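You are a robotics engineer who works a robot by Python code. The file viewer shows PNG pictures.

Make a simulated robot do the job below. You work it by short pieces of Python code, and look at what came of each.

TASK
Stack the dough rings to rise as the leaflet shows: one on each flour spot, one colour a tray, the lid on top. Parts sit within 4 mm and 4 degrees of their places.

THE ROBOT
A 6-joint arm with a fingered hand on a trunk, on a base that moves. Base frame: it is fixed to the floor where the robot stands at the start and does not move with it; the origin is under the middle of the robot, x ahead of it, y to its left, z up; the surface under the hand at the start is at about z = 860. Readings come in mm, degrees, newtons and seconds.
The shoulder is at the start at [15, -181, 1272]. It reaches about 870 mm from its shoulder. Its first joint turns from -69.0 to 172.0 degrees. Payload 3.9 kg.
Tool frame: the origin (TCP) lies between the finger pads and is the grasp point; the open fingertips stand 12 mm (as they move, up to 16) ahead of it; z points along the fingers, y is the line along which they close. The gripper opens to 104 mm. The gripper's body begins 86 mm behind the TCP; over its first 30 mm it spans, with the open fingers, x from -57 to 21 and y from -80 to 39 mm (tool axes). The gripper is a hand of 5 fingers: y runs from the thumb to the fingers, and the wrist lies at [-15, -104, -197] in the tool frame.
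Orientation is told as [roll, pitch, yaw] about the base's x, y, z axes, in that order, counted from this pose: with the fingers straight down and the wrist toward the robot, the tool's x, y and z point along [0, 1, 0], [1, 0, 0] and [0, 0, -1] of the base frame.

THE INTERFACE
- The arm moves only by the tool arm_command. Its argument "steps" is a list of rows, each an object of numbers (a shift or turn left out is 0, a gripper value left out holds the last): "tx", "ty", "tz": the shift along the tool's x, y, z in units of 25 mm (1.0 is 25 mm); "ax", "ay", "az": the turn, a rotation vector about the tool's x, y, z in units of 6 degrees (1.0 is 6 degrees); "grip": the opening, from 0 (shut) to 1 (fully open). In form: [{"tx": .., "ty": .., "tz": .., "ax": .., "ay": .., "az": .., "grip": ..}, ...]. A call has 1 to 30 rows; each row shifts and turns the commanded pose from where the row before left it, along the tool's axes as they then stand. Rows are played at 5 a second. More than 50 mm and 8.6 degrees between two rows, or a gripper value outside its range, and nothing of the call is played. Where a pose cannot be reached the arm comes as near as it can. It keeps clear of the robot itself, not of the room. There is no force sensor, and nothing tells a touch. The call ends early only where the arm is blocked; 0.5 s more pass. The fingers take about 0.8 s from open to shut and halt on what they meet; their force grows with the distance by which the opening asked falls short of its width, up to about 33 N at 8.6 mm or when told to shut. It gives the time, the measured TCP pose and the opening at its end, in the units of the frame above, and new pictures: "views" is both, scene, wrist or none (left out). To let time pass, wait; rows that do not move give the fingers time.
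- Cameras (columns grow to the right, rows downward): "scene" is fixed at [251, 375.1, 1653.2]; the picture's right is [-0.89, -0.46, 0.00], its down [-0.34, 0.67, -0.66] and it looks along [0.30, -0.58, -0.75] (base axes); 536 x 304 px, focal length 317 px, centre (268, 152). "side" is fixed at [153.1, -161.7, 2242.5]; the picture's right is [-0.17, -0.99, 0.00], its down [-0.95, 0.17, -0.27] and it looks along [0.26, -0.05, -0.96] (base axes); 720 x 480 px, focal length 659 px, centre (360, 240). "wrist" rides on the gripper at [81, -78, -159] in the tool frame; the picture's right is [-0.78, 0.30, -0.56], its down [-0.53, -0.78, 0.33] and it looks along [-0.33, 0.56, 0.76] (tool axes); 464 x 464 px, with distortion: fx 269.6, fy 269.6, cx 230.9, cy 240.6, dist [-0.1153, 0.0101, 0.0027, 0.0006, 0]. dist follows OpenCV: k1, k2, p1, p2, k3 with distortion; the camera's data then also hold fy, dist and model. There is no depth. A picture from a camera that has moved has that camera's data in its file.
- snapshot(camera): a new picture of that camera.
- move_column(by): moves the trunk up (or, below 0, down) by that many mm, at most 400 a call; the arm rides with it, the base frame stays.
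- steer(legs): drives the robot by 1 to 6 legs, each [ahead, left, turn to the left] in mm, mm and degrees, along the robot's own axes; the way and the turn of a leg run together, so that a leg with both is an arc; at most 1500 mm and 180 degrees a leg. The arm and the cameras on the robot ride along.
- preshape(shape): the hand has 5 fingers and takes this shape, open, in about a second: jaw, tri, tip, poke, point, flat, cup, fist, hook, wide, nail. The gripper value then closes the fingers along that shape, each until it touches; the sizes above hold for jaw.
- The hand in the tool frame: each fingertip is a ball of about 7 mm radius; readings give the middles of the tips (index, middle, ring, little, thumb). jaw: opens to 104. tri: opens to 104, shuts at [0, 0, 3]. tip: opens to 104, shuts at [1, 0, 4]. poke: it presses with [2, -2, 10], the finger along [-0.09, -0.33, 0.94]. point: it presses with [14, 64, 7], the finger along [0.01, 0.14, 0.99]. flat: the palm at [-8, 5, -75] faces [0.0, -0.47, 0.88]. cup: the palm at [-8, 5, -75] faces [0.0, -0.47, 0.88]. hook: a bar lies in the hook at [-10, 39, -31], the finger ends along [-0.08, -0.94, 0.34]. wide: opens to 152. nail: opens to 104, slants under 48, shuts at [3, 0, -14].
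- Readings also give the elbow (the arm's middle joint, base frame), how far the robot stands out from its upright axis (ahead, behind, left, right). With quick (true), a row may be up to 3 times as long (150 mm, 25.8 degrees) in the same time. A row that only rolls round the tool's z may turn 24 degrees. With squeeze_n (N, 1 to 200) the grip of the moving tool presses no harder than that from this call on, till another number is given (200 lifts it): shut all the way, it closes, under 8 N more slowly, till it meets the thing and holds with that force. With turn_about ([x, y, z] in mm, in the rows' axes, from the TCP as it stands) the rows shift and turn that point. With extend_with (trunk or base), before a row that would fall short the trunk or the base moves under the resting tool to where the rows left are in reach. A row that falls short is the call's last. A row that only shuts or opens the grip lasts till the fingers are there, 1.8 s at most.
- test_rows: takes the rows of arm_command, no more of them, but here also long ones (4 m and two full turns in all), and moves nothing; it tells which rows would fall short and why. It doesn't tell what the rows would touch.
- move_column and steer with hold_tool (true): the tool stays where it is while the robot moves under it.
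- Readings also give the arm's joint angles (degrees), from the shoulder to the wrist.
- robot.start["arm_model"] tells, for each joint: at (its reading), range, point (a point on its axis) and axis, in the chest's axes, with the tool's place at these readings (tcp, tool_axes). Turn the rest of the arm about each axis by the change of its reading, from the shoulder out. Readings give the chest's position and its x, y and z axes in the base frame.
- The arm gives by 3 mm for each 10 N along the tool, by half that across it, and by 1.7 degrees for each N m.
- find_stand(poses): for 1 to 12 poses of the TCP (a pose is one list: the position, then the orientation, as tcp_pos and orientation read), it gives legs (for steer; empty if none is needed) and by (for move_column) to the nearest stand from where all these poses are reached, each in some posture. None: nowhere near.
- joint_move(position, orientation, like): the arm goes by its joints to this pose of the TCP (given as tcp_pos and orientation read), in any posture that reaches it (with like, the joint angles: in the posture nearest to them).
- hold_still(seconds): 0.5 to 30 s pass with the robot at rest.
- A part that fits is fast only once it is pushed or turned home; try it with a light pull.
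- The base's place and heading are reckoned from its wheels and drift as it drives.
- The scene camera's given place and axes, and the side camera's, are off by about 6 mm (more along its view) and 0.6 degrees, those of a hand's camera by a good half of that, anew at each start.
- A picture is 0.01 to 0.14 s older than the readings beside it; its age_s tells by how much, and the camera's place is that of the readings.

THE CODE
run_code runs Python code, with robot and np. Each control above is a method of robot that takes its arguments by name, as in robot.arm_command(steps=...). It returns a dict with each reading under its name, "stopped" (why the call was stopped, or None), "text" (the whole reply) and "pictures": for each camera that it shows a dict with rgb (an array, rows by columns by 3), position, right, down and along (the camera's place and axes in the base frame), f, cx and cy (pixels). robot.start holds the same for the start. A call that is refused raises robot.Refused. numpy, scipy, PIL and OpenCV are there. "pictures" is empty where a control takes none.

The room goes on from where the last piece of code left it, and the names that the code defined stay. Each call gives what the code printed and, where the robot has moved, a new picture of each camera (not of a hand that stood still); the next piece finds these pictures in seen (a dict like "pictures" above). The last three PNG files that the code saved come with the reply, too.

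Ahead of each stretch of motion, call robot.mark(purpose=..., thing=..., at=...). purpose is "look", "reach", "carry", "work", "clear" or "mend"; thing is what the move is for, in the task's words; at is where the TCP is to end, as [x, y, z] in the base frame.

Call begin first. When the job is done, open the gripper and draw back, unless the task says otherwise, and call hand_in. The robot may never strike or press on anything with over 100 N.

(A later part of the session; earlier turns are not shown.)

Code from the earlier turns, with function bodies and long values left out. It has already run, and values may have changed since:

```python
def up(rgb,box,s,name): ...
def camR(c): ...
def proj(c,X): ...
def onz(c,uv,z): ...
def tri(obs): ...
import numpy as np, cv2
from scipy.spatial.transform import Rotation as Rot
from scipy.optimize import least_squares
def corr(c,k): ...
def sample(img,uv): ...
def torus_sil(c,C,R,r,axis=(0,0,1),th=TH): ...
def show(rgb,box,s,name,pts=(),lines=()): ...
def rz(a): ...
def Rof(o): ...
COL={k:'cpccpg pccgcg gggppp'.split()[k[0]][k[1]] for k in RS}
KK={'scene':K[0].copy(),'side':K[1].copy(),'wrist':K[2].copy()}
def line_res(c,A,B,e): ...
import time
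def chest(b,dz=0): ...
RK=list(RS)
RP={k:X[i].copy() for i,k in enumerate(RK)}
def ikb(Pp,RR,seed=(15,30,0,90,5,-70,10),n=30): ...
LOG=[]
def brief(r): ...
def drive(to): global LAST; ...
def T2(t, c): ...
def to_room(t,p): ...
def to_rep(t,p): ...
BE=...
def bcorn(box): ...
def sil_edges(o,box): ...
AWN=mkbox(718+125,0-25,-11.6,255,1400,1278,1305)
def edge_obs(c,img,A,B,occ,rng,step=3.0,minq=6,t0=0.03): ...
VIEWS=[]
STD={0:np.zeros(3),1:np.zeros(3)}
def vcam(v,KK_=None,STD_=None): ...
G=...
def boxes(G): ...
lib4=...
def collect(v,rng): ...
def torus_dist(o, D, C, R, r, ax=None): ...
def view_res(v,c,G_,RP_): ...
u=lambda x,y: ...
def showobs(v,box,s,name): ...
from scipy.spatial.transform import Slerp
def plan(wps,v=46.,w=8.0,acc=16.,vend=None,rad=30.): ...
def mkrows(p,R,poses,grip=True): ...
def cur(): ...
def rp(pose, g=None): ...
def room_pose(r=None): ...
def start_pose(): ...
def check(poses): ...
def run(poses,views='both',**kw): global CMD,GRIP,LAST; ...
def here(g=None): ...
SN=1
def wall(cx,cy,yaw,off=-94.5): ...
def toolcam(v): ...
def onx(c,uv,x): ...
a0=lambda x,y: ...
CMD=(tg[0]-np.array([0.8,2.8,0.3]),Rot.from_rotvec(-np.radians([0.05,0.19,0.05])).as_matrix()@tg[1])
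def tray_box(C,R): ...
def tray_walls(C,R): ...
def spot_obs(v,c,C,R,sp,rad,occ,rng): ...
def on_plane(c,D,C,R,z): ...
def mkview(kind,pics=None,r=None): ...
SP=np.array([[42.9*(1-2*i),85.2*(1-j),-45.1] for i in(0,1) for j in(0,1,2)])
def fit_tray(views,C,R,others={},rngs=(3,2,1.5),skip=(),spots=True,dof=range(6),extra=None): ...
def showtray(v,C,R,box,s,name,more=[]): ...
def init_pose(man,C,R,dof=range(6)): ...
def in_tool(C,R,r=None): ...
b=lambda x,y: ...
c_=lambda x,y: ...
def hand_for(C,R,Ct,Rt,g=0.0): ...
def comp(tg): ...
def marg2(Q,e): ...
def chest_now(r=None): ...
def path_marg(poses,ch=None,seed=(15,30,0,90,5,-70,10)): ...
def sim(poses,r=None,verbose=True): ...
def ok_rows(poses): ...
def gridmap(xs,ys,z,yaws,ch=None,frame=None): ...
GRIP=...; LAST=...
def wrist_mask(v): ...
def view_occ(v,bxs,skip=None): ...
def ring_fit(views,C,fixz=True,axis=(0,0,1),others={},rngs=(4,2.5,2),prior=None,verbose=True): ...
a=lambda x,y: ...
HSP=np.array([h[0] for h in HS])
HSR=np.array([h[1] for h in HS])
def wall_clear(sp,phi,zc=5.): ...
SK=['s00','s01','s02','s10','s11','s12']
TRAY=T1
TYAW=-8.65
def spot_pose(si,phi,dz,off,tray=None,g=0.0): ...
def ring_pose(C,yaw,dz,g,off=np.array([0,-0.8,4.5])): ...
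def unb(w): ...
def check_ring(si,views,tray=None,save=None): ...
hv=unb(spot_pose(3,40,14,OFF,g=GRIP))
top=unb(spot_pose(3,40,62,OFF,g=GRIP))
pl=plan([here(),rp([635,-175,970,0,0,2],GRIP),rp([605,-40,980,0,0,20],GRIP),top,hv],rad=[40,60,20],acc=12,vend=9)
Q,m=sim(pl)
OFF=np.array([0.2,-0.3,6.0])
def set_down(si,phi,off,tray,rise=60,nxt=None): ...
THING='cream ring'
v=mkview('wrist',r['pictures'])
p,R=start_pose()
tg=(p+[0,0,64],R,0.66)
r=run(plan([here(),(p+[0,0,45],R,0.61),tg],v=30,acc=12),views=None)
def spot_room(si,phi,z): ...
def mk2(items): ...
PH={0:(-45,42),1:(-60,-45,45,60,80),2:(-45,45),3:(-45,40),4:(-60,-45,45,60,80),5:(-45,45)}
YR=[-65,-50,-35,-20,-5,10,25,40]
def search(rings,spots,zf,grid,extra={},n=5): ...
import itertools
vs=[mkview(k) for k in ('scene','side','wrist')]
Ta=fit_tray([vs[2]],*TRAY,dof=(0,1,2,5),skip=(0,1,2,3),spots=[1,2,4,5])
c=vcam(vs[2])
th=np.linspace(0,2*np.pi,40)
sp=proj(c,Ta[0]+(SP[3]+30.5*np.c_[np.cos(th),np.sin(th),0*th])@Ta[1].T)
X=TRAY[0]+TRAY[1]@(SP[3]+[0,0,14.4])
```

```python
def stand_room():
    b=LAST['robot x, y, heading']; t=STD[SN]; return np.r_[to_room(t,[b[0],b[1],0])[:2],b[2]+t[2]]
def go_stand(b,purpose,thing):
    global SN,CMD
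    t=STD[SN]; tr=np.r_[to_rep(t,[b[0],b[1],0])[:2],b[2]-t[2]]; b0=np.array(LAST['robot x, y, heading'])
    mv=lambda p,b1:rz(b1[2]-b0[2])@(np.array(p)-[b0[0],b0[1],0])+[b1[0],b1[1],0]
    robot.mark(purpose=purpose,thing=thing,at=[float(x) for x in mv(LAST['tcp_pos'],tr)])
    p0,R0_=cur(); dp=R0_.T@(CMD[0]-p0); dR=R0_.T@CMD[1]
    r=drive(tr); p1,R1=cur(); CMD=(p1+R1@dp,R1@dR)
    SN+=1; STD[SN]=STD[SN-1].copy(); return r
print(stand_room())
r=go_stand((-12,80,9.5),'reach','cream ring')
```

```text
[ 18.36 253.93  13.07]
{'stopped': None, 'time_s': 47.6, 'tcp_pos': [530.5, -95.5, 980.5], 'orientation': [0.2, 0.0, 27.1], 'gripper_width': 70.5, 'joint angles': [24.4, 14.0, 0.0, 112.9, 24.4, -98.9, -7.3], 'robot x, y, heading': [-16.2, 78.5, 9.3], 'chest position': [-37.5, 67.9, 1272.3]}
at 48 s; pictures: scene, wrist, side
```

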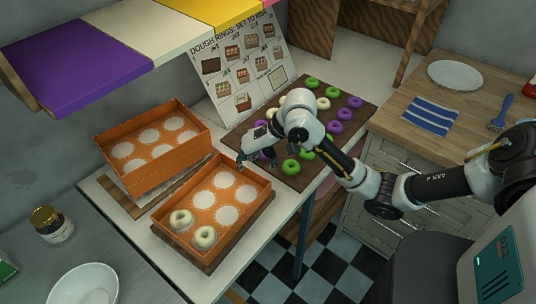

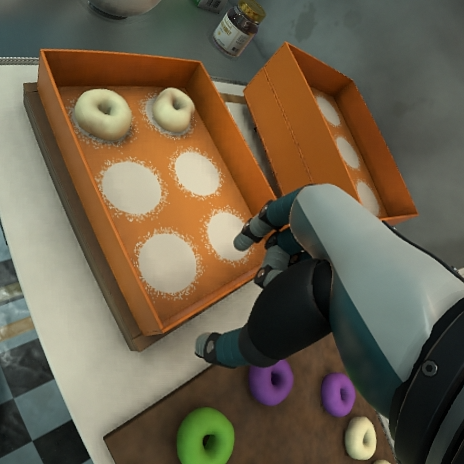

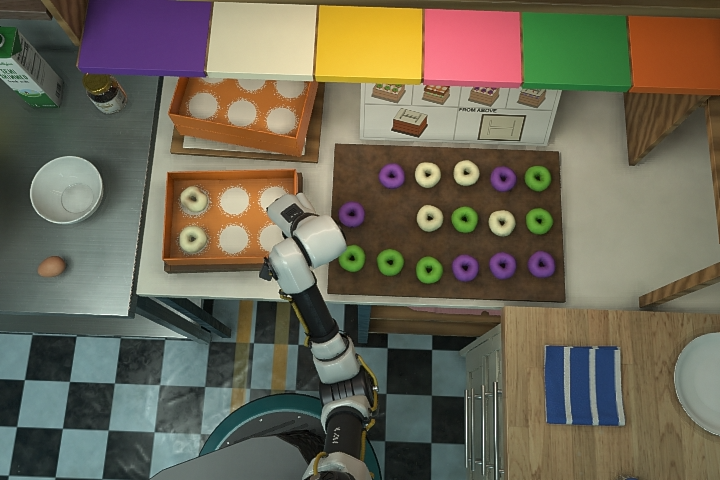

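```python
lib10=r'''
LEFT=[k for k in RK if k not in [(1,1),(0,0)]]
def reloc(v,trays,others={},span=14,update=True):
    s=v['stand']; v['has']=('base','board'); v['rings']=list(LEFT); v['extra']=dict(others)
    for i,T in enumerate(trays): v['extra']['t%d'%i]=tray_box(*T)
    if span:
        c=vcam(v); bxs={k:b for k,b in boxes(G).items() if k in v['has']}; bxs.update(v['extra']); Xs=[]
        for k,b in bxs.items():
            Cn=bcorn(b); occ=view_occ(v,bxs,k)
            for i in sil_edges(c['position'],b):
                X=Cn[BE[i][0]]+np.linspace(0,1,30)[:,None]*(Cn[BE[i][1]]-Cn[BE[i][0]]); q=(X-c['position'])@camR(c).T
                X=X[(q[:,2]>30)&(np.hypot(q[:,0],q[:,1])<1.4*q[:,2])]
                if len(X): Xs.append(X[~occ(c['position'],X)])
        X=np.vstack(Xs); im=cv2.GaussianBlur(v['rgb'].astype(np.float32),(0,0),1.3)
        gm=np.sqrt((cv2.Sobel(im,-1,1,0)**2+cv2.Sobel(im,-1,0,1)**2).sum(2)); gm=np.minimum(gm,120)[...,None]; t0=STD[s].copy(); best=(-1,None)
        for dx in np.arange(-span,span+.1,1.5):
            for dy in np.arange(-span,span+.1,1.5):
                for da in (-.8,0,.8):
                    t=t0+[dx,dy,da]; p=proj(T2(t,corr(v['cam'],KK['wrist'])),X); ok=(p>2).all(1)&(p<462).all(1); sc=(sample(gm,p)[:,0]*ok).sum()
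                    if sc>best[0]: best=(sc,t)
        STD[s]=best[1]
    for rng in (3,2,1.5):
        collect(v,rng); c=vcam(v); O=[]
        if trays:
            C,R=trays[-1]; b=tray_box(C,R); Cn=bcorn(b); occ=view_occ(v,others)
            for i in sil_edges(c['position'],b):
                if i<4: continue
                e=edge_obs(c,v['rgb'],Cn[BE[i][0]],Cn[BE[i][1]],occ,rng)
                if len(e)>=3: O.append((Cn[BE[i][0]],Cn[BE[i][1]],e))
        def f(t):
            c=T2(t,corr(v['cam'],KK['wrist'])); return np.concatenate([view_res(v,c,G,RP)]+[line_res(c,A,B,e)/.4/max(1,len(e)/10)**.5 for A,B,e in O])
        o=least_squares(f,np.r_[STD[s],0],loss='cauchy',f_scale=1.5); STD[s]=o.x[:3]
    print('drift',o.x,'res',np.median(np.abs(o.fun)).round(2),len(o.fun))
def ring_blob(v,X,col):
    c=vcam(v); p,n=torus_sil(c,X,G['rR'],G['rr']); m=p.mean(0); rad=np.abs(p-m).max(); S=6
    g=np.arange(-rad*1.3,rad*1.3,1/S); uu,vv=np.meshgrid(m[0]+g,m[1]+g); im=sample(v['rgb'],np.stack([uu,vv],-1)); R_,G_,B_=im[...,0],im[...,1],im[...,2]; s=im.sum(2)+1
    if col=='c': M=((G_-B_)/s>0.062)&((R_-G_)/s<0.025)
    elif col=='g': M=(G_-R_)/s>0.09
    else: M=(B_-G_)/s>0.07
    M=cv2.morphologyEx(M.astype(np.uint8),cv2.MORPH_OPEN,np.ones((9,9),np.uint8)); cs,_=cv2.findContours(M,cv2.RETR_EXTERNAL,cv2.CHAIN_APPROX_NONE)
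    cn=max(cs,key=cv2.contourArea); mo=cv2.moments(cv2.convexHull(cn)); cen=np.array([mo['m10'],mo['m01']])/mo['m00']/S+m+g[0]
    mm=cv2.moments(p.astype(np.float32)); pc=np.array([mm['m10'],mm['m01']])/mm['m00']
    v['blob']=cn[:,0]/S+m+g[0]
    return (onz(c,cen,X[2])-onz(c,pc,X[2]))[0],mo['m00']/S/S/mm['m00']
def report(v,sis,col,tray=None,name=None,box=(160,160,310,275),s=8):
    C,R=tray or TRAY; L=[]
    for si in sis:
        X=C+R@(SP[si]+[0,0,14.4]); d,a=ring_blob(v,X,col); print(v['kind'],SK[si],(R.T@d)[:2].round(1),'area',round(a,2)); L+=[(v['blob'],'blue'),(torus_sil(vcam(v),X,G['rR'],G['rr'])[0],'red')]
    if name: show(v['rgb'],box,s,name,lines=L)
'''
exec(lib10)
STK={'s':(np.array([849,-44,960.]),rz(-21.9),np.array([95,135,50]))}
vs=[mkview(k) for k in ('scene','side','wrist')]
reloc(vs[2],[TRAY],STK); print(stand_room())
report(vs[1],[0,3],'c',name='a.png',box=(165,175,235,265),s=10); report(vs[0],[0,3],'c')
Ta=fit_tray([vs[2]],*TRAY,dof=(0,1,2,5),skip=(0,1,2,3),spots=[1,2,4,5])
report(vs[2],[0,3],'c',Ta,'b.png',(55,70,215,160),7)
```

```text
drift [1.11 7.13 0.39 0.28] res 0.3 416
[-16.29  81.45   9.69]
side s00 [-3.5 -0.9] area 0.89
side s10 [-4.3 -2.1] area 1.0
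scene s00 [-4.4  1.8] area 1.02
scene s10 [-4.2  2.1] area 1.06
tray [600.75  27.7  941.76] rpy [ 0.    0.   -8.88] res 0.63 272 inl 0.83
wrist s00 [-2.2  1.4] area 0.77
wrist s10 [-2.9 -0.3] area 0.83
at 48 s; pictures: a.png, b.png
```

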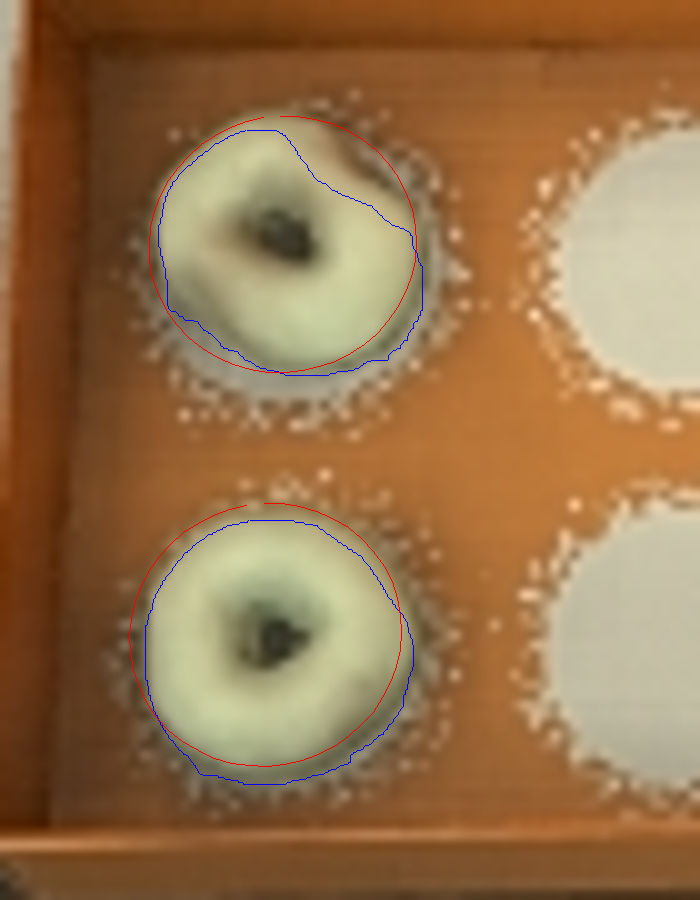

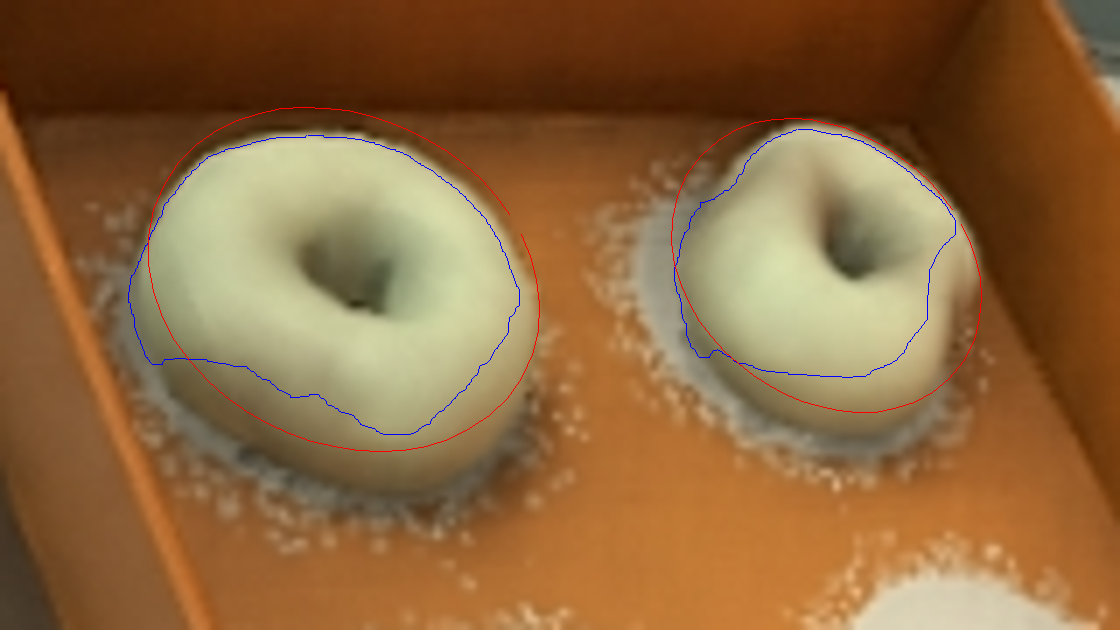

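```python
def hole(v,X,rad=11.):
    c=vcam(v); m=proj(c,X)[0]; sc=c['f']/np.linalg.norm(X-c['position'])
    for it in range(3):
        g=np.arange(-rad,rad+.01,.5); xx,yy=np.meshgrid(g,g); ok=np.hypot(xx,yy)<=rad; uv=m+np.stack([xx,yy],-1)*sc
        L=sample(v['rgb'],uv).sum(2); lo,hi=L[ok].min(),np.percentile(L[ok],85); w=np.clip((lo+.55*(hi-lo))-L,0,None)*ok
        m=(uv*w[...,None]).sum((0,1))/w.sum()
    return onz(c,m,X[2])[0]-X
v=VIEWS[4]
for k_ in RK:
    if COL[k_]=='c' or k_[1]==0: print(k_,COL[k_],hole(v,RP[k_])[:2].round(1),end='; ')
print()
def rep2(v,sis,tray=None,zc=13.):
    C,R=tray or TRAY
    for si in sis: print(SK[si],(R.T@hole(v,C+R@(SP[si]+[0,0,zc])))[:2].round(1),end='; ')
    print()
rep2(vs[1],[0,3])
walls={i:b for i,b in enumerate(tray_walls(*TRAY))}
for si in (0,3):
    X=TRAY[0]+TRAY[1]@(SP[si]+[0,0,14.4]); Y=ring_fit(vs,X-[0,0,2],fixz=False,others=walls,rngs=(5,3,2.5)); print(TRAY[1].T@(Y-X))
show(vs[2]['rgb'],(55,70,215,160),7,'b.png',pts=[(vs[2]['robs'],'red')],lines=[(torus_sil(vcam(vs[2]),Y,G['rR'],G['rr'])[0],'yellow')])
```

```text
(0, 0) c [ 0.3 -0.2]; (0, 2) c [ 0.3 -0.2]; (0, 3) c [0.6 0.5]; (1, 0) p [0.7 0.1]; (1, 1) c [0.7 0. ]; (1, 2) c [ 0.1 -0.1]; (1, 4) c [ 0.2 -0.4]; (2, 0) g [0.  0.1]; 
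s00 [1.7 0.3]; s10 [-1.1 -1.3]; 
ring [655.8  105.14 911.54] n [48, 40, 40] res 1.09
[-0.36  0.01  0.14]
ring [569.62 115.79 909.53] n [46, 46, 41] res 0.98
[-1.36 -2.43 -1.87]
at 48 s; pictures: b.png
```

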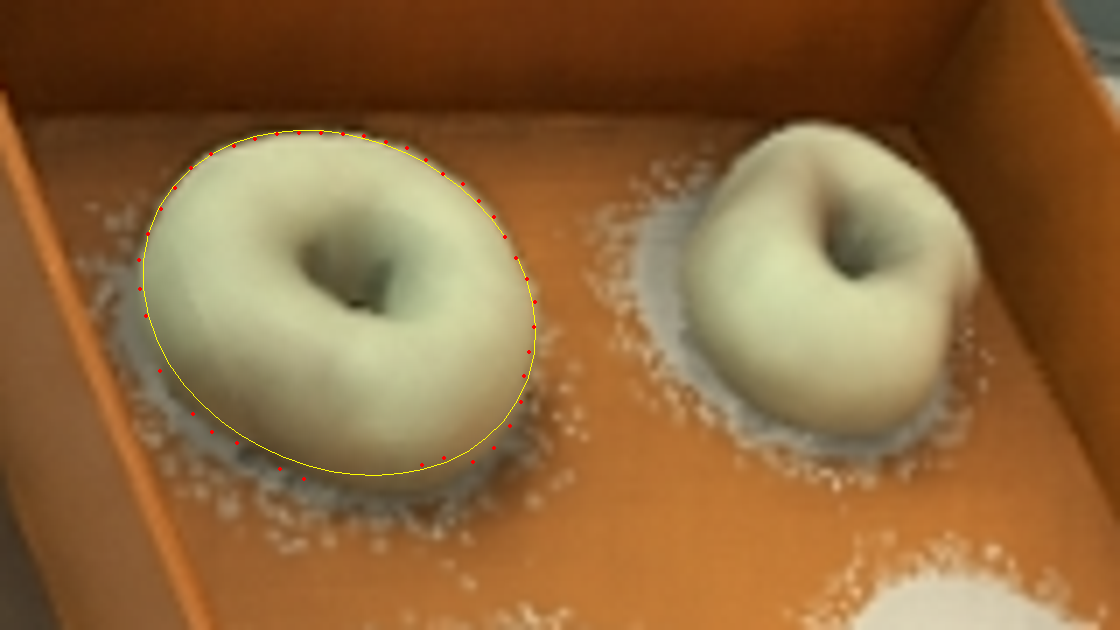

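```python
lib11=r'''
ZC=13.0
def spot_pose(si,phi,dz,off,tray=None,g=0.0):
    C,R=tray or TRAY; Rh=R@Rof([0,0,phi]); X=C+R@(SP[si]+[0,0,ZC+dz]); p=X-Rh@off; t=STD[SN]
    return (to_rep(t,p),rz(-t[2])@Rh,g)
th8=np.linspace(0,2*np.pi,8,endpoint=False); RINGS8=np.c_[15*np.cos(th8),15*np.sin(th8),0*th8+6]
BODY=np.array([(-15,-104,-197),(-15,-75,-160),(-15,-40,-120),(-15,10,-88),(-42,10,-88),(81,-78,-159),(0,-45,-90)],float); BODYR=np.array([62,45,38,30,22,28,22.])
LEAF=None
def obstacles(skipring=None):
    B=[b for b in tray_walls(*TRAY)]+[(TRAY[0]-[0,0,45+60],TRAY[1],np.array([95,135,60.]))]+list(STK.values())+[AWN]
    B.append(LEAFB)
    S=[RP[k] for k in LEFT if k!=skipring]+[TRAY[0]+TRAY[1]@(SP[si]+[0,0,ZC]) for si in FILLED]
    return B,np.array(S).reshape(-1,3)
def clearance(poses,ring=False,skipring=None,start=None):
    t=STD[SN]; Pp=np.array([to_room(t,x[0]) for x in poses]); Rr=Rot.from_matrix(np.array([rz(t[2])@x[1] for x in poses])); Gg=np.array([x[2] for x in poses])
    n=len(Pp); s=np.linspace(0,n-1,(n-1)*3+1); P2=np.stack([np.interp(s,np.arange(n),Pp[:,i]) for i in range(3)],1); R2=Slerp(np.arange(n),Rr)(s).as_matrix(); G2=np.interp(s,np.arange(n),Gg)
    from scipy.ndimage import uniform_filter1d
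    P3=uniform_filter1d(P2,5,axis=0,mode='nearest'); B,S=obstacles(skipring); out=[]
    for Pq in (P2,P3):
        H=np.tile(HSP,(len(s),1,1)); wgt=np.clip(1+HSP[:,2]/60,0,1)*(np.arange(len(HSP))<30)*np.sign(HSP[:,1])
        H[:,:,1]+=((G2*104-62)/2)[:,None]*wgt; rad=np.r_[HSR,BODYR]; H=np.concatenate([H,np.tile(BODY,(len(s),1,1))],1)
        if ring: H=np.concatenate([H,np.tile(RINGS8,(len(s),1,1))],1); rad=np.r_[rad,[14.]*8]
        X=np.einsum('nij,nkj->nki',R2,H)+Pq[:,None]; d=np.full(len(s),99.)
        for j,(C,R,h) in enumerate(B):
            dd=np.linalg.norm(np.maximum(np.abs((X-C)@R)-h,0),axis=2)-rad
            if j==4: dd=dd+8
            d=np.minimum(d,dd.min(1))
        for c in S:
            q=X-c; dd=np.hypot(np.hypot(q[...,0],q[...,1])-15,q[...,2])-14-rad; d=np.minimum(d,dd.min(1))
        out.append(d)
    return np.minimum(*out),P2
def slerp1(Ra,Rb,f): return Ra@Rot.from_rotvec(Rot.from_matrix(Ra.T@Rb).as_rotvec()*f).as_matrix()
def transit(a,b,za,zb,ring,skipring=None,gmid=None,verbose=False,acc=13,vend=9,need=9):
    """a,b: poses (reported frame); za,zb: heights to which it rises over each end"""
    best=None; ga=a[2]; gb=b[2]
    for dv,fy in [(0,.5),(25,.5),(50,.5),(25,.3),(25,.7),(50,.25),(50,.75),(80,.5),(80,.25),(80,.75),(-25,.5)]:
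      for lift in (0,10,22):
        A=(np.r_[a[0][:2],max(za+(lift if za>zb else 0),a[0][2])],a[1],ga); Bq=(np.r_[b[0][:2],max(zb+(lift if zb>za else 0),b[0][2])],b[1],gb)
        d=Bq[0]-A[0]; nrm=np.array([-d[1],d[0],0]); nrm/=np.linalg.norm(nrm)+1e-9; nrm*=np.sign(nrm[0])
        mid=A[0]+d*.5+nrm*dv; mid[2]=max(A[0][2],Bq[0][2])-(0 if np.linalg.norm(d)<380 else 6)
        w=[a]+([A] if A[0][2]-a[0][2]>3 else [])+[(mid,slerp1(a[1],b[1],fy),gb)]+([Bq] if Bq[0][2]-b[0][2]>3 else [])+[b]
        rad=([22] if A[0][2]-a[0][2]>3 else [])+[150]+([22] if Bq[0][2]-b[0][2]>3 else [])
        pl=plan(w,rad=rad,acc=acc,vend=vend); Q,m=path_marg(pl); cl,P2=clearance([a]+pl,ring,skipring)
        far=(np.linalg.norm(P2[:,:2]-P2[0,:2],axis=1)>4)&(np.linalg.norm(P2[:,:2]-P2[-1,:2],axis=1)>4)
        cf=cl[far].min() if far.any() else 99; dq=np.abs(np.diff(Q,axis=0)).max()
        sc=min(m.min(),need+4)*1.0+min(cf,8)*3-len(pl)*.8-dv*.02-lift*.03-max(0,dq-14)*.5
        if best is None or sc>best[0]: best=(sc,pl,m.min(),cf,cl.min(),dv,fy,lift,dq)
        if cf>=8: break
    if verbose: print('plan: rows',len(best[1]),'margin %.0f far-clear %.1f min-clear %.1f dv %d fy %.2f lift %d dq %.0f'%best[2:])
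    return best
def ztop(): return TRAY[0][2]+36
def choose_yaw(k,si,phis,yaws=range(-65,56,15),a=None):
    a=a or here(); res=[]
    for yw in yaws:
        g=ring_pose(RP[k],yw,0,0.67,np.array([0,-.8,3.5])); Q,m=path_marg([g,(g[0]+[0,0,50],g[1],0)])
        cl,_=clearance([(g[0]+[0,0,30],g[1],.67),g],False,k)
        if m.min()<3 or cl.min()<4: continue
        b1=transit(a,g,ztop()-4,G['rz']+52,False,k)
        for ph in phis:
            b2=transit((g[0],g[1],.47),spot_pose(si,ph,14,np.array([0,-1.5,6]),g=.47),G['rz']+55,ztop(),True,k)
            res.append((b1[0]+b2[0],yw,ph,b1[2],b2[2],b1[3],b2[3],len(b1[1]),len(b2[1])))
    res.sort(key=lambda x:-x[0])
    for x in res[:3]: print('yaw %d phi %d margins %.0f %.0f clear %.1f %.1f rows %d %d'%x[1:])
    return res[0][1:3]
def goto_ring(k,yw,a=None,pre=[]):
    a=a or here(); g=unb(ring_pose(RP[k],yw,0,0.67,np.array([0,-.8,3.5])))
    b=transit(a,g,ztop()-4,G['rz']+52,False,k,verbose=True); pl=b[1]
    if b[2]>2 and b[3]>4 and ok_rows(pl):
        robot.mark(purpose='reach',thing=THING,at=[float(x) for x in g[0]])
        return run(pl,views='wrist')
    raise RuntimeError('no path')
def grab_carry(k,si,ph,pics,go=True):
    global OFF
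    v=mkview('wrist',pics); Cr=ring_fit([v],RP[k],rngs=(5,3,2),verbose=False); p,Rh=room_pose(); o=Rh.T@(Cr-p); print('ring vs map',(Cr-RP[k])[:2],'in tool',o,'n',len(v['robs']),'w',LAST['gripper_width'])
    if np.abs(o[:2]).max()>5 or len(v['robs'])<15: raise RuntimeError('ring off')
    p,R=start_pose(); d=np.array([o[0],o[1]+1.0,o[2]-3.3]); d[np.abs(d)<1.0]=0; p2=p+R@d
    robot.mark(purpose='reach',thing=THING,at=[float(x) for x in p2])
    run([(p2,R,0.58),(p2,R,GW)],views=None); LEFT.remove(k)
    if go: return carry_to(si,ph)
def carry_to(si,ph):
    hv=unb(spot_pose(si,ph,14,np.array([0,-1.5,6.]),g=GW)); b=transit(here(),hv,G['rz']+55,ztop(),True,None,verbose=True,acc=11); pl=b[1]
    if b[2]>2 and b[3]>4 and ok_rows(pl):
        robot.mark(purpose='carry',thing=THING,at=[float(x) for x in hv[0]])
        return run(pl,views='wrist')
    raise RuntimeError('no path')
def in_hand(pics,name='a.png'):
    v=mkview('wrist',pics); p,Rh=room_pose(); C_=ring_fit([v],p+Rh@[0,-3,6.],rngs=(5,3,2),verbose=False); o=Rh.T@(C_-p); F=np.array(LAST['fingertips'])
    Ta=fit_tray([v],*TRAY,dof=(0,1,2,5),skip=(0,1,2,3),spots=[i for i in range(6) if i not in FILLED+[CUR]])
    print('in hand',o,'n',len(v['robs']),'tips mid',(F[0]+F[4])/2,'w',LAST['gripper_width'])
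    if name: show(v['rgb'],(150,215,290,360),4,name,pts=[(v['robs'],'red')],lines=[(torus_sil(vcam(v),C_,G['rR'],G['rr'])[0],'yellow')])
    return o,Ta
GW=0.47
'''
exec(lib11)
FILLED=[0,3]
cS,cD=vcam(VIEWS[0]),vcam(VIEWS[1])
lb=onz(cD,[(361,139),(549,144)],864); lt=tri([(cS,np.array([170+135/8,412/8])),(vcam(VIEWS[2]),np.array([170+527/4,2/4]))]); print(lb,lt)
ey=(lb[0]-lb[1]); Lw=np.linalg.norm(ey); ey/=Lw; ez=lt[0]-lb[0]; ez-=ey*(ez@ey); Hh=np.linalg.norm(ez); ez/=Hh; ex=np.cross(ey,ez)
LEAFB=((lb[0]+lb[1])/2+ez*Hh/2,np.c_[ex,ey,ez],np.array([2,Lw/2,Hh/2])); print(ez,Hh)
t=time.time(); k=(1,2); yw,ph=choose_yaw(k,4,(50,62)); print(time.time()-t)
```

```text
[[ 750.88 -272.9   864.  ]
 [ 665.03 -686.73  864.  ]] (array([ 887.94, -301.02, 1125.65]), [array([ 0., -1.]), array([-1.9,  0.6])])
[ 0.46 -0.1   0.88] 296.7058027983374
yaw -20 phi 62 margins 18 10 clear 26.1 11.0 rows 12 16
yaw -5 phi 62 margins 18 10 clear 26.1 11.0 rows 12 16
yaw 10 phi 62 margins 18 10 clear 26.1 11.0 rows 12 16
15.788176536560059
at 48 s; pictures: none, as the robot has not moved
```

```python
k=(1,2); CUR=4; yw,ph=10,62
r=goto_ring(k,yw)
r=grab_carry(k,CUR,ph,r['pictures'])
o,Ta=in_hand(r['pictures'])
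```

```text
plan: rows 12 margin 18 far-clear 26.1 min-clear 21.0 dv -25 fy 0.50 lift 0 dq 12
t 50.4 room [ 535.56 -381.62  888.7 ] [-0.3   0.3  10.09] err [ 0.75  2.9  -0.15] [-0.35  0.25  0.09] w 71.7 q [  6.  57.   0.  86.  59. -56.  -4.] chest z 1271.2
ring vs map [0.62 1.79] in tool [-0.33 -0.67  1.56] n 30 w 71.7
t 51.7 room [ 536.36 -382.01  892.3 ] [-0.3   0.3  10.09] err [1.55 2.5  1.71] [-0.35  0.25  0.09] w 48.0 q [  6.  57.   0.  86.  59. -56.  -4.] chest z 1271.2
plan: rows 16 margin 11 far-clear 11.0 min-clear 11.0 dv -25 fy 0.50 lift 0 dq 10
t 55.5 room [561.12  37.06 929.8 ] [ 0.5   0.3  53.09] err [2.03 2.9  1.6 ] [ 0.06  0.58 -0.26] w 42.8 q [ 32.  -2.   0.  93.  22. -96. -35.] chest z 1272.1
tray [600.97  26.95 940.08] rpy [ 0.    0.   -8.47] res 0.68 144 inl 0.81
in hand [-2.19 -4.47  5.99] n 21 tips mid [-0.25 -3.4   3.65] w 42.8
at 56 s; pictures: scene, wrist, side, a.png
```

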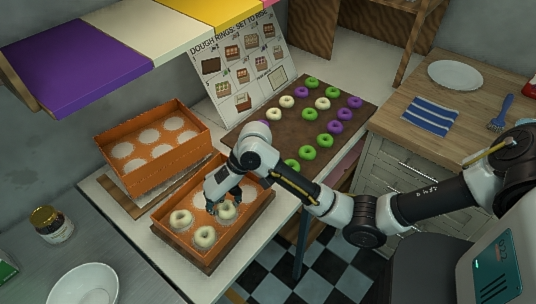

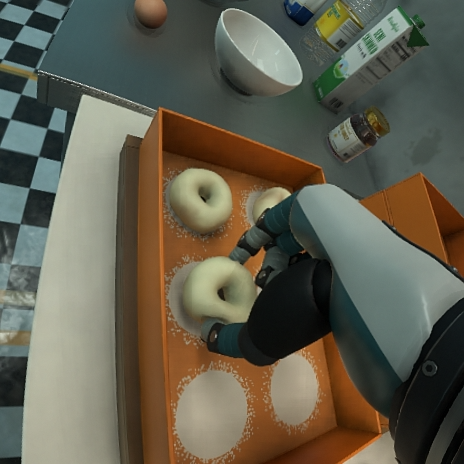

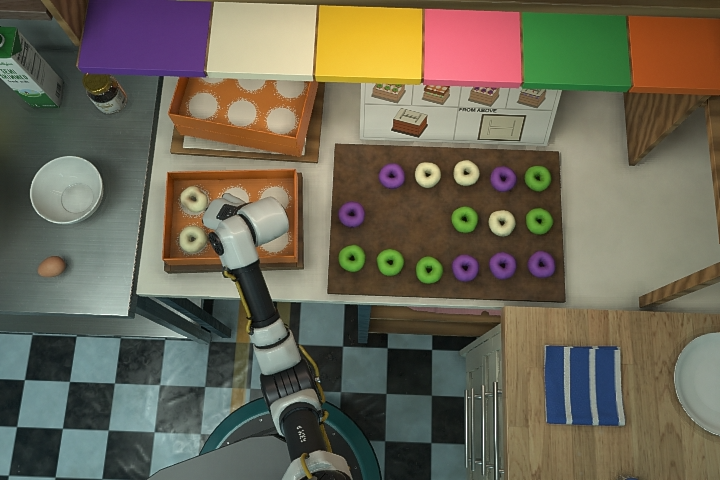

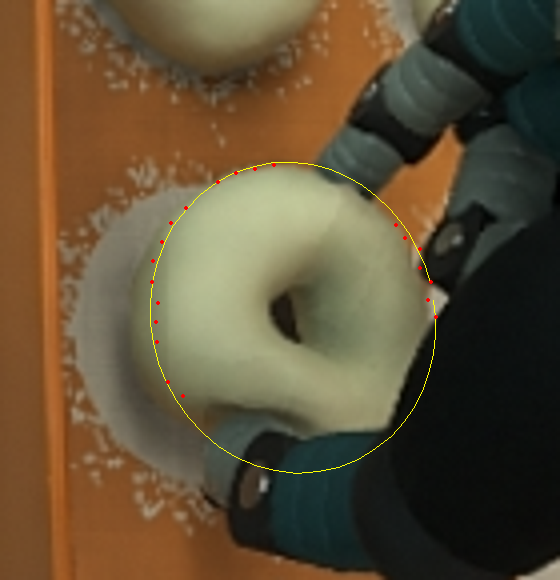

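```python
def tray_use(Ta): return (np.r_[(Ta[0][:2]+TRAY[0][:2])/2,TRAY[0][2]],TRAY[1])
def after_release(r,Tu,name='a.png'):
    v=mkview('wrist',r['pictures']); d=check_ring(CUR,[v],Tu); X=Tu[0]+Tu[1]@(SP[CUR]+[0,0,ZC]); c=vcam(v)
    if name: show(v['rgb'],(150,215,290,360),4,name,pts=[(v['robs'],'red')],lines=[(torus_sil(c,X,G['rR'],G['rr'])[0],'yellow')])
    REL[(LEVEL,CUR)]=room_pose(); FILLED.append(CUR)
def check_ring(si,views,tray=None):
    C,R=tray or TRAY; X=C+R@(SP[si]+[0,0,ZC]); walls={i:b for i,b in enumerate(tray_walls(C,R))}
    Y=ring_fit(views,X,others=walls,rngs=(5,3,2.5),verbose=False); d=R.T@(Y-X); print(SK[si],'off',d[:2].round(1),'n',[len(v['robs']) for v in views]); return d
REL={}; LEVEL=1
Tu=tray_use(Ta); r=set_down(CUR,ph,np.array([0.3,-2.8,6]),Tu); after_release(r,Tu)
k=(0,2); yw,ph=choose_yaw(k,1,(45,58),yaws=(-20,-5,10,25))
```

```text
t 57.2 room [560.64  34.66 915.4 ] [-0.    0.1  53.59] err [2.21 1.91 1.  ] [-0.02  0.64 -0.03] w 61.6 q [ 31.  -2.   0.  92.  22. -93. -36.] chest z 1272.1
s11 off [-2.6 -2.3] n [26]
yaw -20 phi 45 margins 11 14 clear 15.5 11.0 rows 16 16
yaw -20 phi 58 margins 11 17 clear 15.5 11.0 rows 16 16
yaw -5 phi 45 margins 11 14 clear 15.5 11.0 rows 16 16
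at 57 s; pictures: scene, wrist, side, a.png
```

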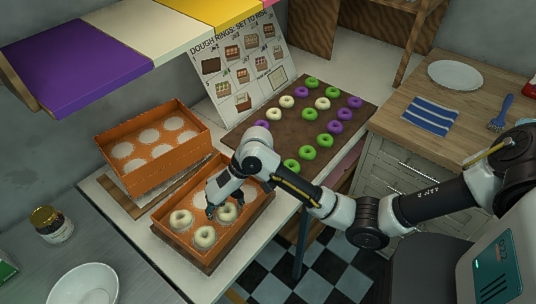

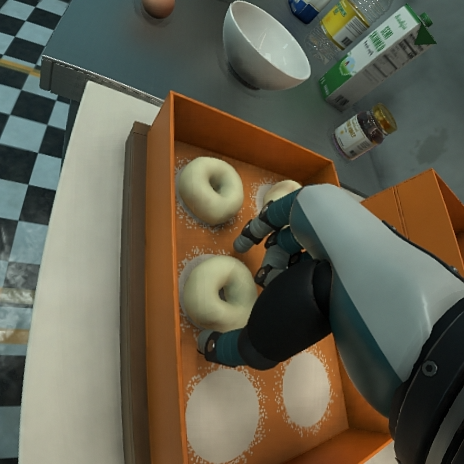

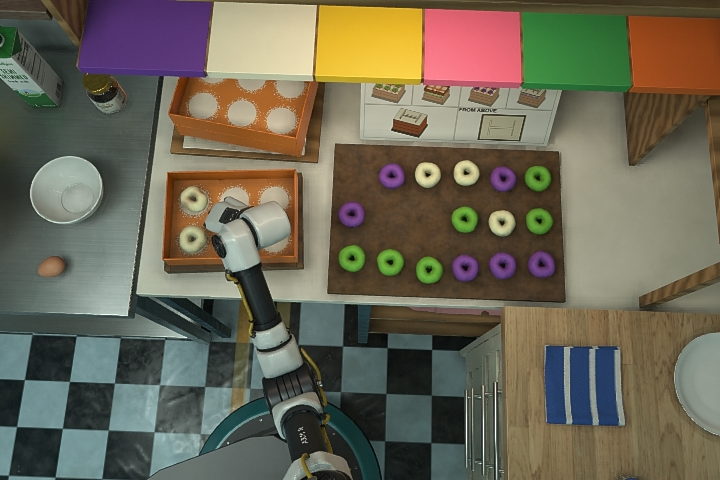

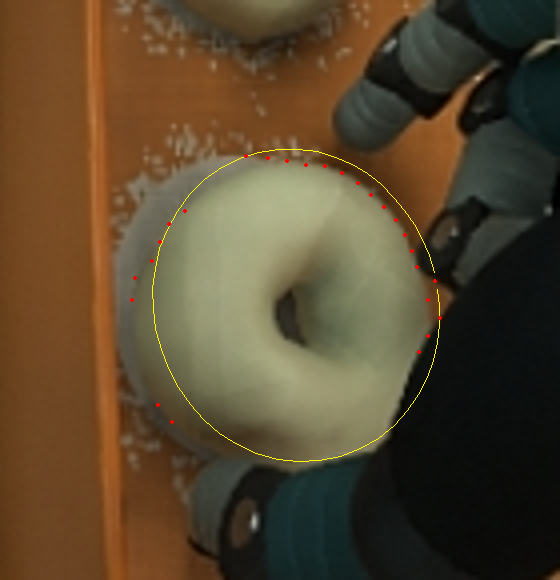

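```python
yw,ph=-5,50; CUR=1
r=goto_ring(k,yw); pics=r['pictures']
def top_check(sis=None,name='a.png'):
    v=mkview('side',robot.snapshot(camera='side')['pictures']); rep2(v,sis or FILLED,zc=ZC)
    if name: show(v['rgb'],(150,155,310,275),6,name,lines=[(torus_sil(vcam(v),TRAY[0]+TRAY[1]@(SP[si]+[0,0,ZC]),G['rR'],G['rr'])[0],'red') for si in FILLED])
    return v
v=top_check()
```

```text
plan: rows 16 margin 11 far-clear 15.9 min-clear 1.9 dv 0 fy 0.50 lift 0 dq 9
t 61.0 room [ 633.38 -399.16  889.  ] [-0.2   0.1  -5.11] err [0.49 0.96 0.15] [-0.19  0.12 -0.11] w 67.8 q [ 38.  38.   0.  55.  34. -60.  -7.] chest z 1271.7
s00 [1.7 0.3]; s10 [-1.1 -1.4]; s11 [-0.1 -3.1];
at 61 s; pictures: scene, wrist, side, a.png
```

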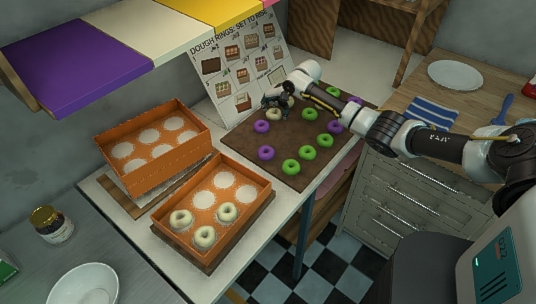

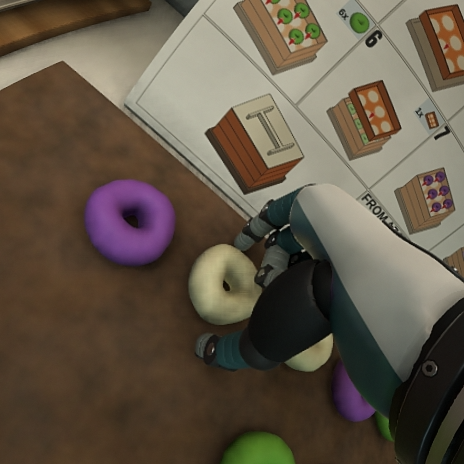

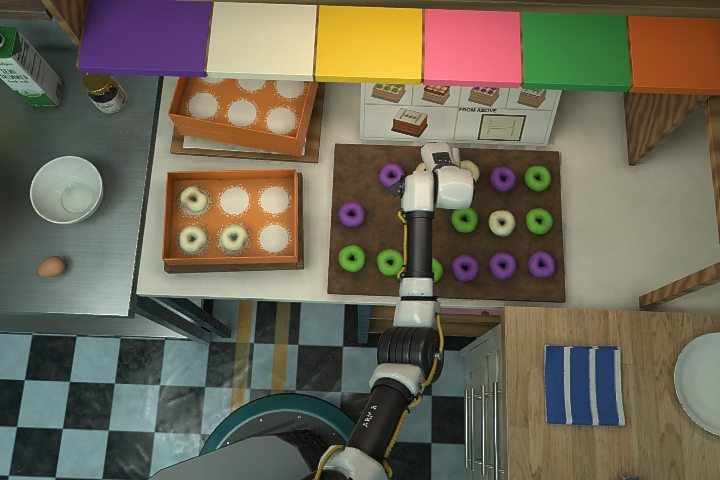

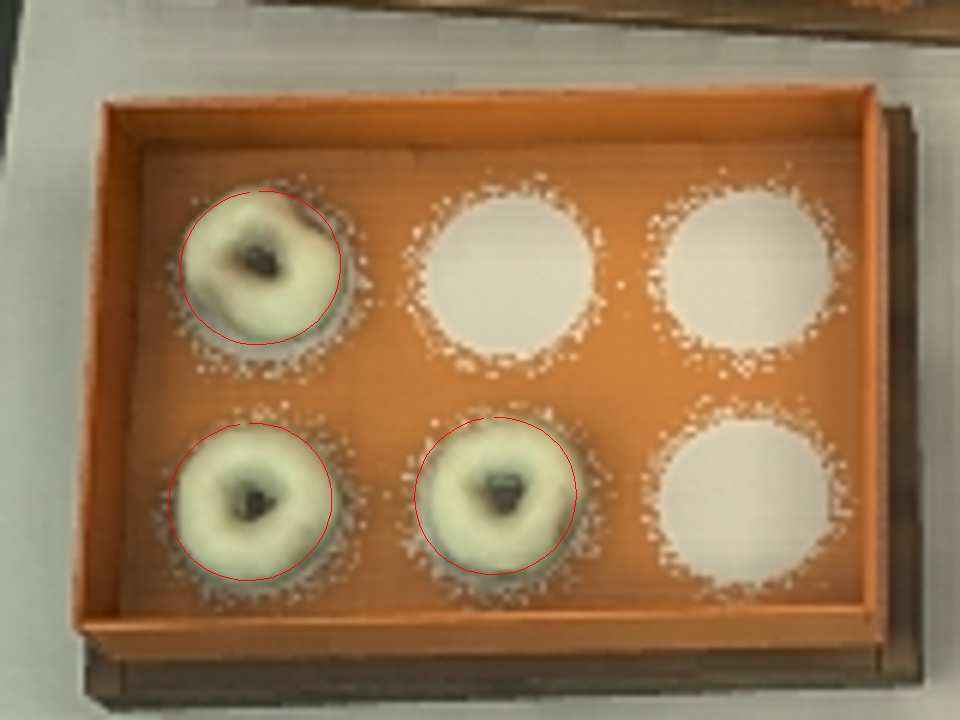

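```python
def hole_px(v,m=(221.,293.)):
    m=np.array(m)
    for it in range(3):
        g=np.arange(-11,11.01,.5); xx,yy=np.meshgrid(g,g); ok=np.hypot(xx,yy)<=11; uv=m+np.stack([xx,yy],-1)
        L=sample(v['rgb'],uv).sum(2); lo,hi=L[ok].min(),np.percentile(L[ok],85); w=np.clip((lo+.35*(hi-lo))-L,0,None)*ok; m=(uv*w[...,None]).sum((0,1))/w.sum()
    return m
r=grab_carry(k,CUR,ph,pics)
o,Ta=in_hand(r['pictures']); print(hole_px(mkview('wrist',r['pictures'])))
```

```text
ring vs map [0.55 0.64] in tool [ 0.51 -0.49  1.85] n 32 w 67.8
t 62.5 room [ 634.98 -398.35  888.5 ] [-0.3   0.1  -5.11] err [ 2.09  1.76 -1.79] [-0.29  0.13 -0.11] w 47.1 q [ 38.  38.   0.  55.  34. -61.  -7.] chest z 1271.6
plan: rows 16 margin 15 far-clear 11.2 min-clear 11.2 dv -25 fy 0.50 lift 0 dq 8
t 66.3 room [645.32  22.63 928.2 ] [ 0.4   0.4  41.39] err [ 1.16  1.59 -0.  ] [0.04 0.56 0.04] w 45.7 q [ 44.  -0.   0.  72.  18. -82. -29.] chest z 1271.4
tray [601.34  28.   940.54] rpy [ 0.    0.   -8.78] res 0.64 128 inl 0.93
in hand [ 2.44 -0.2   6.  ] n 24 tips mid [-0.05 -2.3   3.8 ] w 45.7
[221.77 290.52]
at 66 s; pictures: scene, wrist, side, a.png
```

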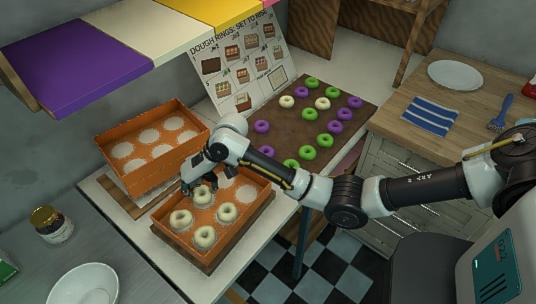

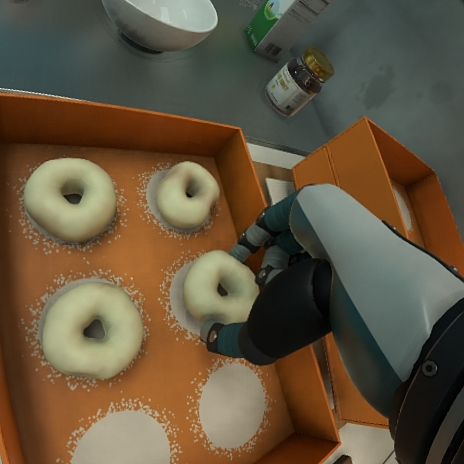

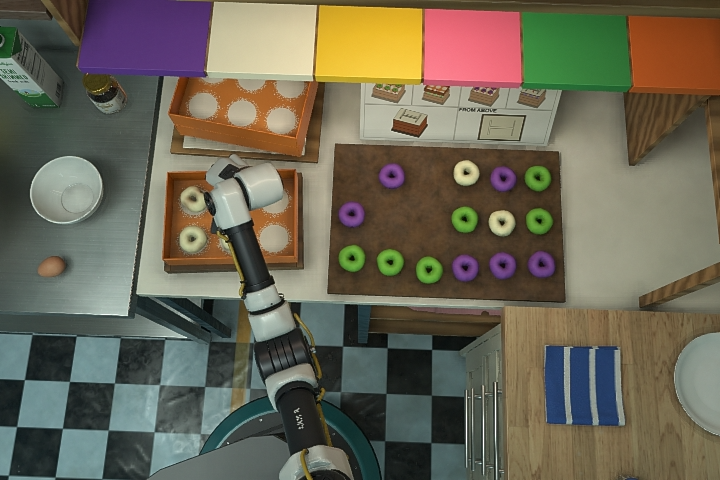

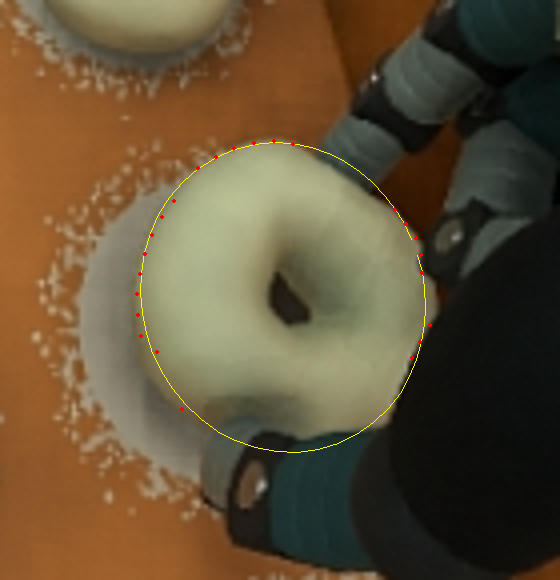

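```python
v=mkview('wrist',r['pictures']); rep2(v,[0,3,4],Ta,zc=ZC+1.5)
L=[];Pn=[]
for si in (3,4):
    check_ring(si,[v],(Ta[0]+[0,0,1.5],Ta[1])); Pn.append((v['robs'],'red')); L.append((torus_sil(vcam(v),Ta[0]+Ta[1]@(SP[si]+[0,0,ZC+1.5]),G['rR'],G['rr'])[0],'yellow'))
    L.append((proj(vcam(v),Ta[0]+(SP[si]+30.5*np.c_[np.cos(th),np.sin(th),0*th])@Ta[1].T),'cyan'))
show(v['rgb'],(10,140,170,400),4.5,'b.png',pts=Pn,lines=L)
Tu=tray_use(Ta); r=set_down(CUR,ph,np.array([1.3,-2.2,4.5]),Tu); after_release(r,Tu)
```

```text
s00 [2.1 2.7]; s10 [-1.9 -0.6]; s11 [-2.5 -2. ]; 
s10 off [-1.8 -2.2] n [44]
s11 off [-0.1 -0.7] n [38]
t 68.0 room [647.43  22.45 912.6 ] [-0.2  -0.1  41.39] err [ 2.54  2.36 -1.9 ] [-0.05  0.36  0.07] w 63.1 q [ 43.  -1.   0.  70.  18. -80. -30.] chest z 1271.4
s01 off [0.1 2.9] n [30]
at 68 s; pictures: scene, wrist, side, b.png, a.png
```

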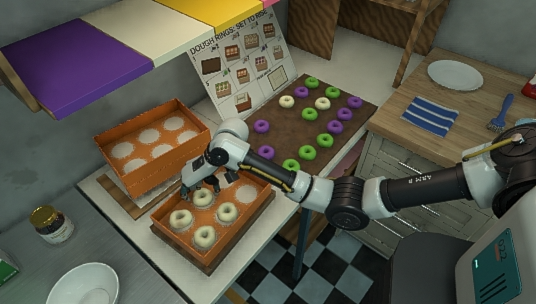

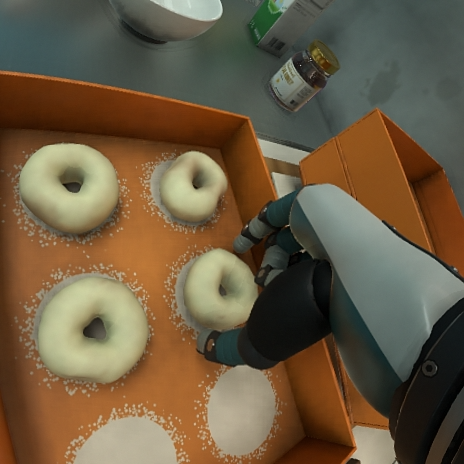

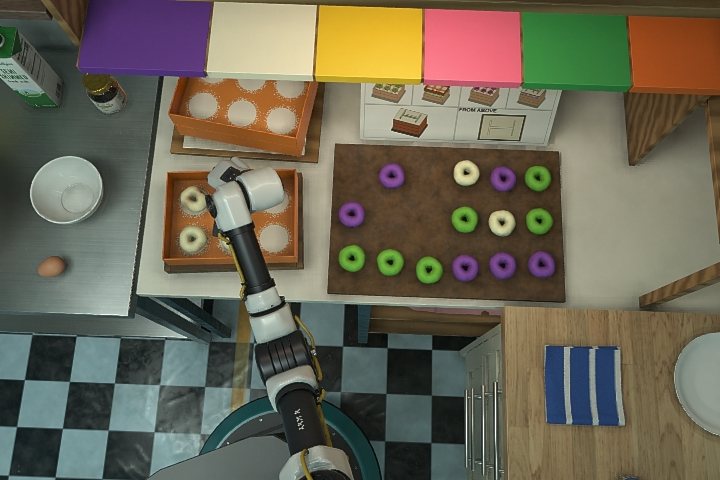

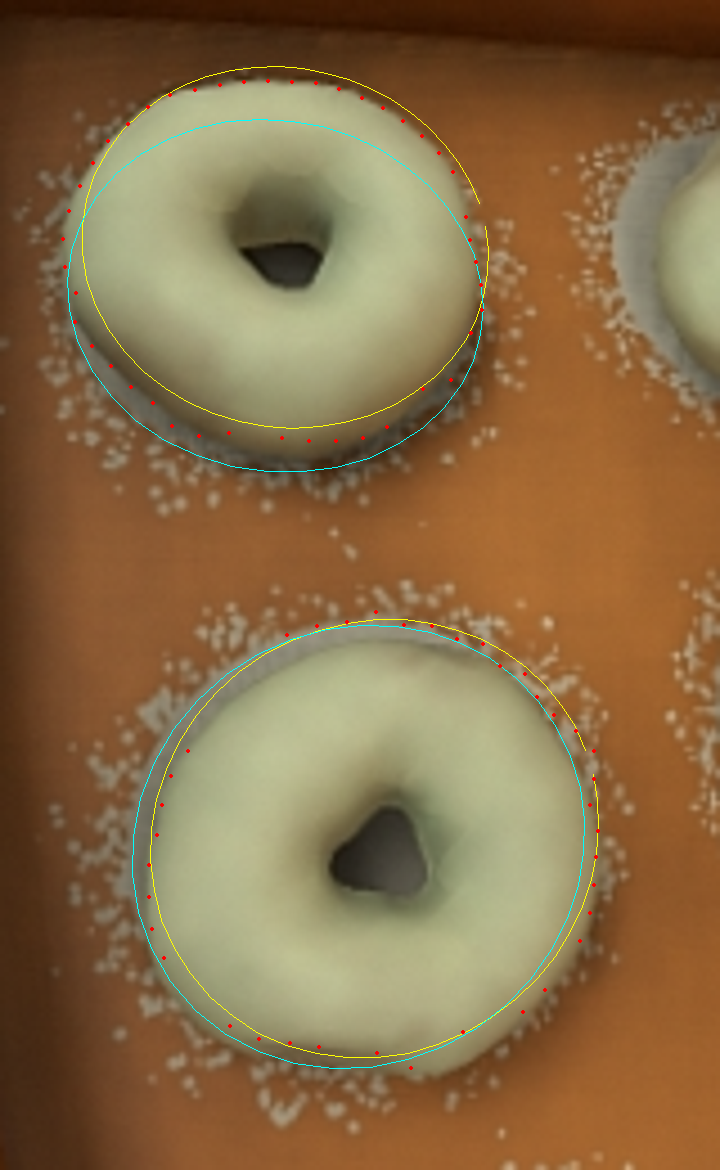

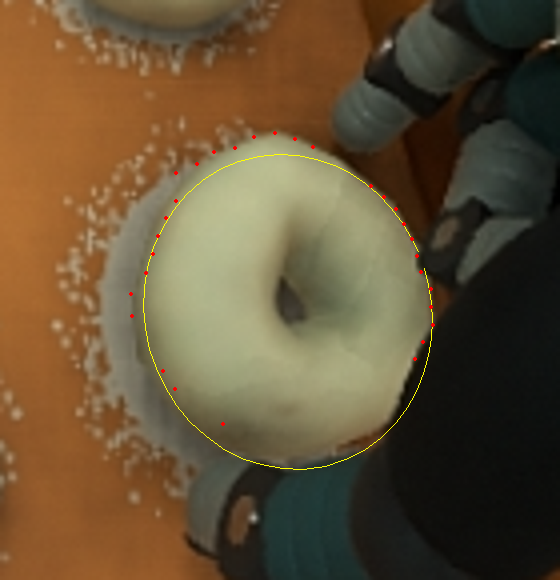

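```python
k=(0,3); CUR=2; yw,ph=choose_yaw(k,CUR,(45,),yaws=(-35,-20,-5))
r=goto_ring(k,yw); pics=r['pictures']
v=top_check()
```

```text
yaw -35 phi 45 margins 10 12 clear 16.9 13.9 rows 18 16
yaw -20 phi 45 margins 7 10 clear 16.9 13.9 rows 18 16
plan: rows 18 margin 10 far-clear 16.9 min-clear 1.6 dv -25 fy 0.50 lift 0 dq 11
t 72.1 room [ 622.84 -482.03  888.9 ] [ -0.3    0.3  -35.01] err [1.14 2.37 0.05] [-0.07  0.42 -0.01] w 69.7 q [ 45.  38.   0.  39.  14. -55.  20.] chest z 1271.8
s00 [1.7 0.3]; s10 [-1.1 -1.5]; s11 [-0.2 -3.1]; s01 [0.6 1.2];
at 72 s; pictures: scene, wrist, side, a.png
```

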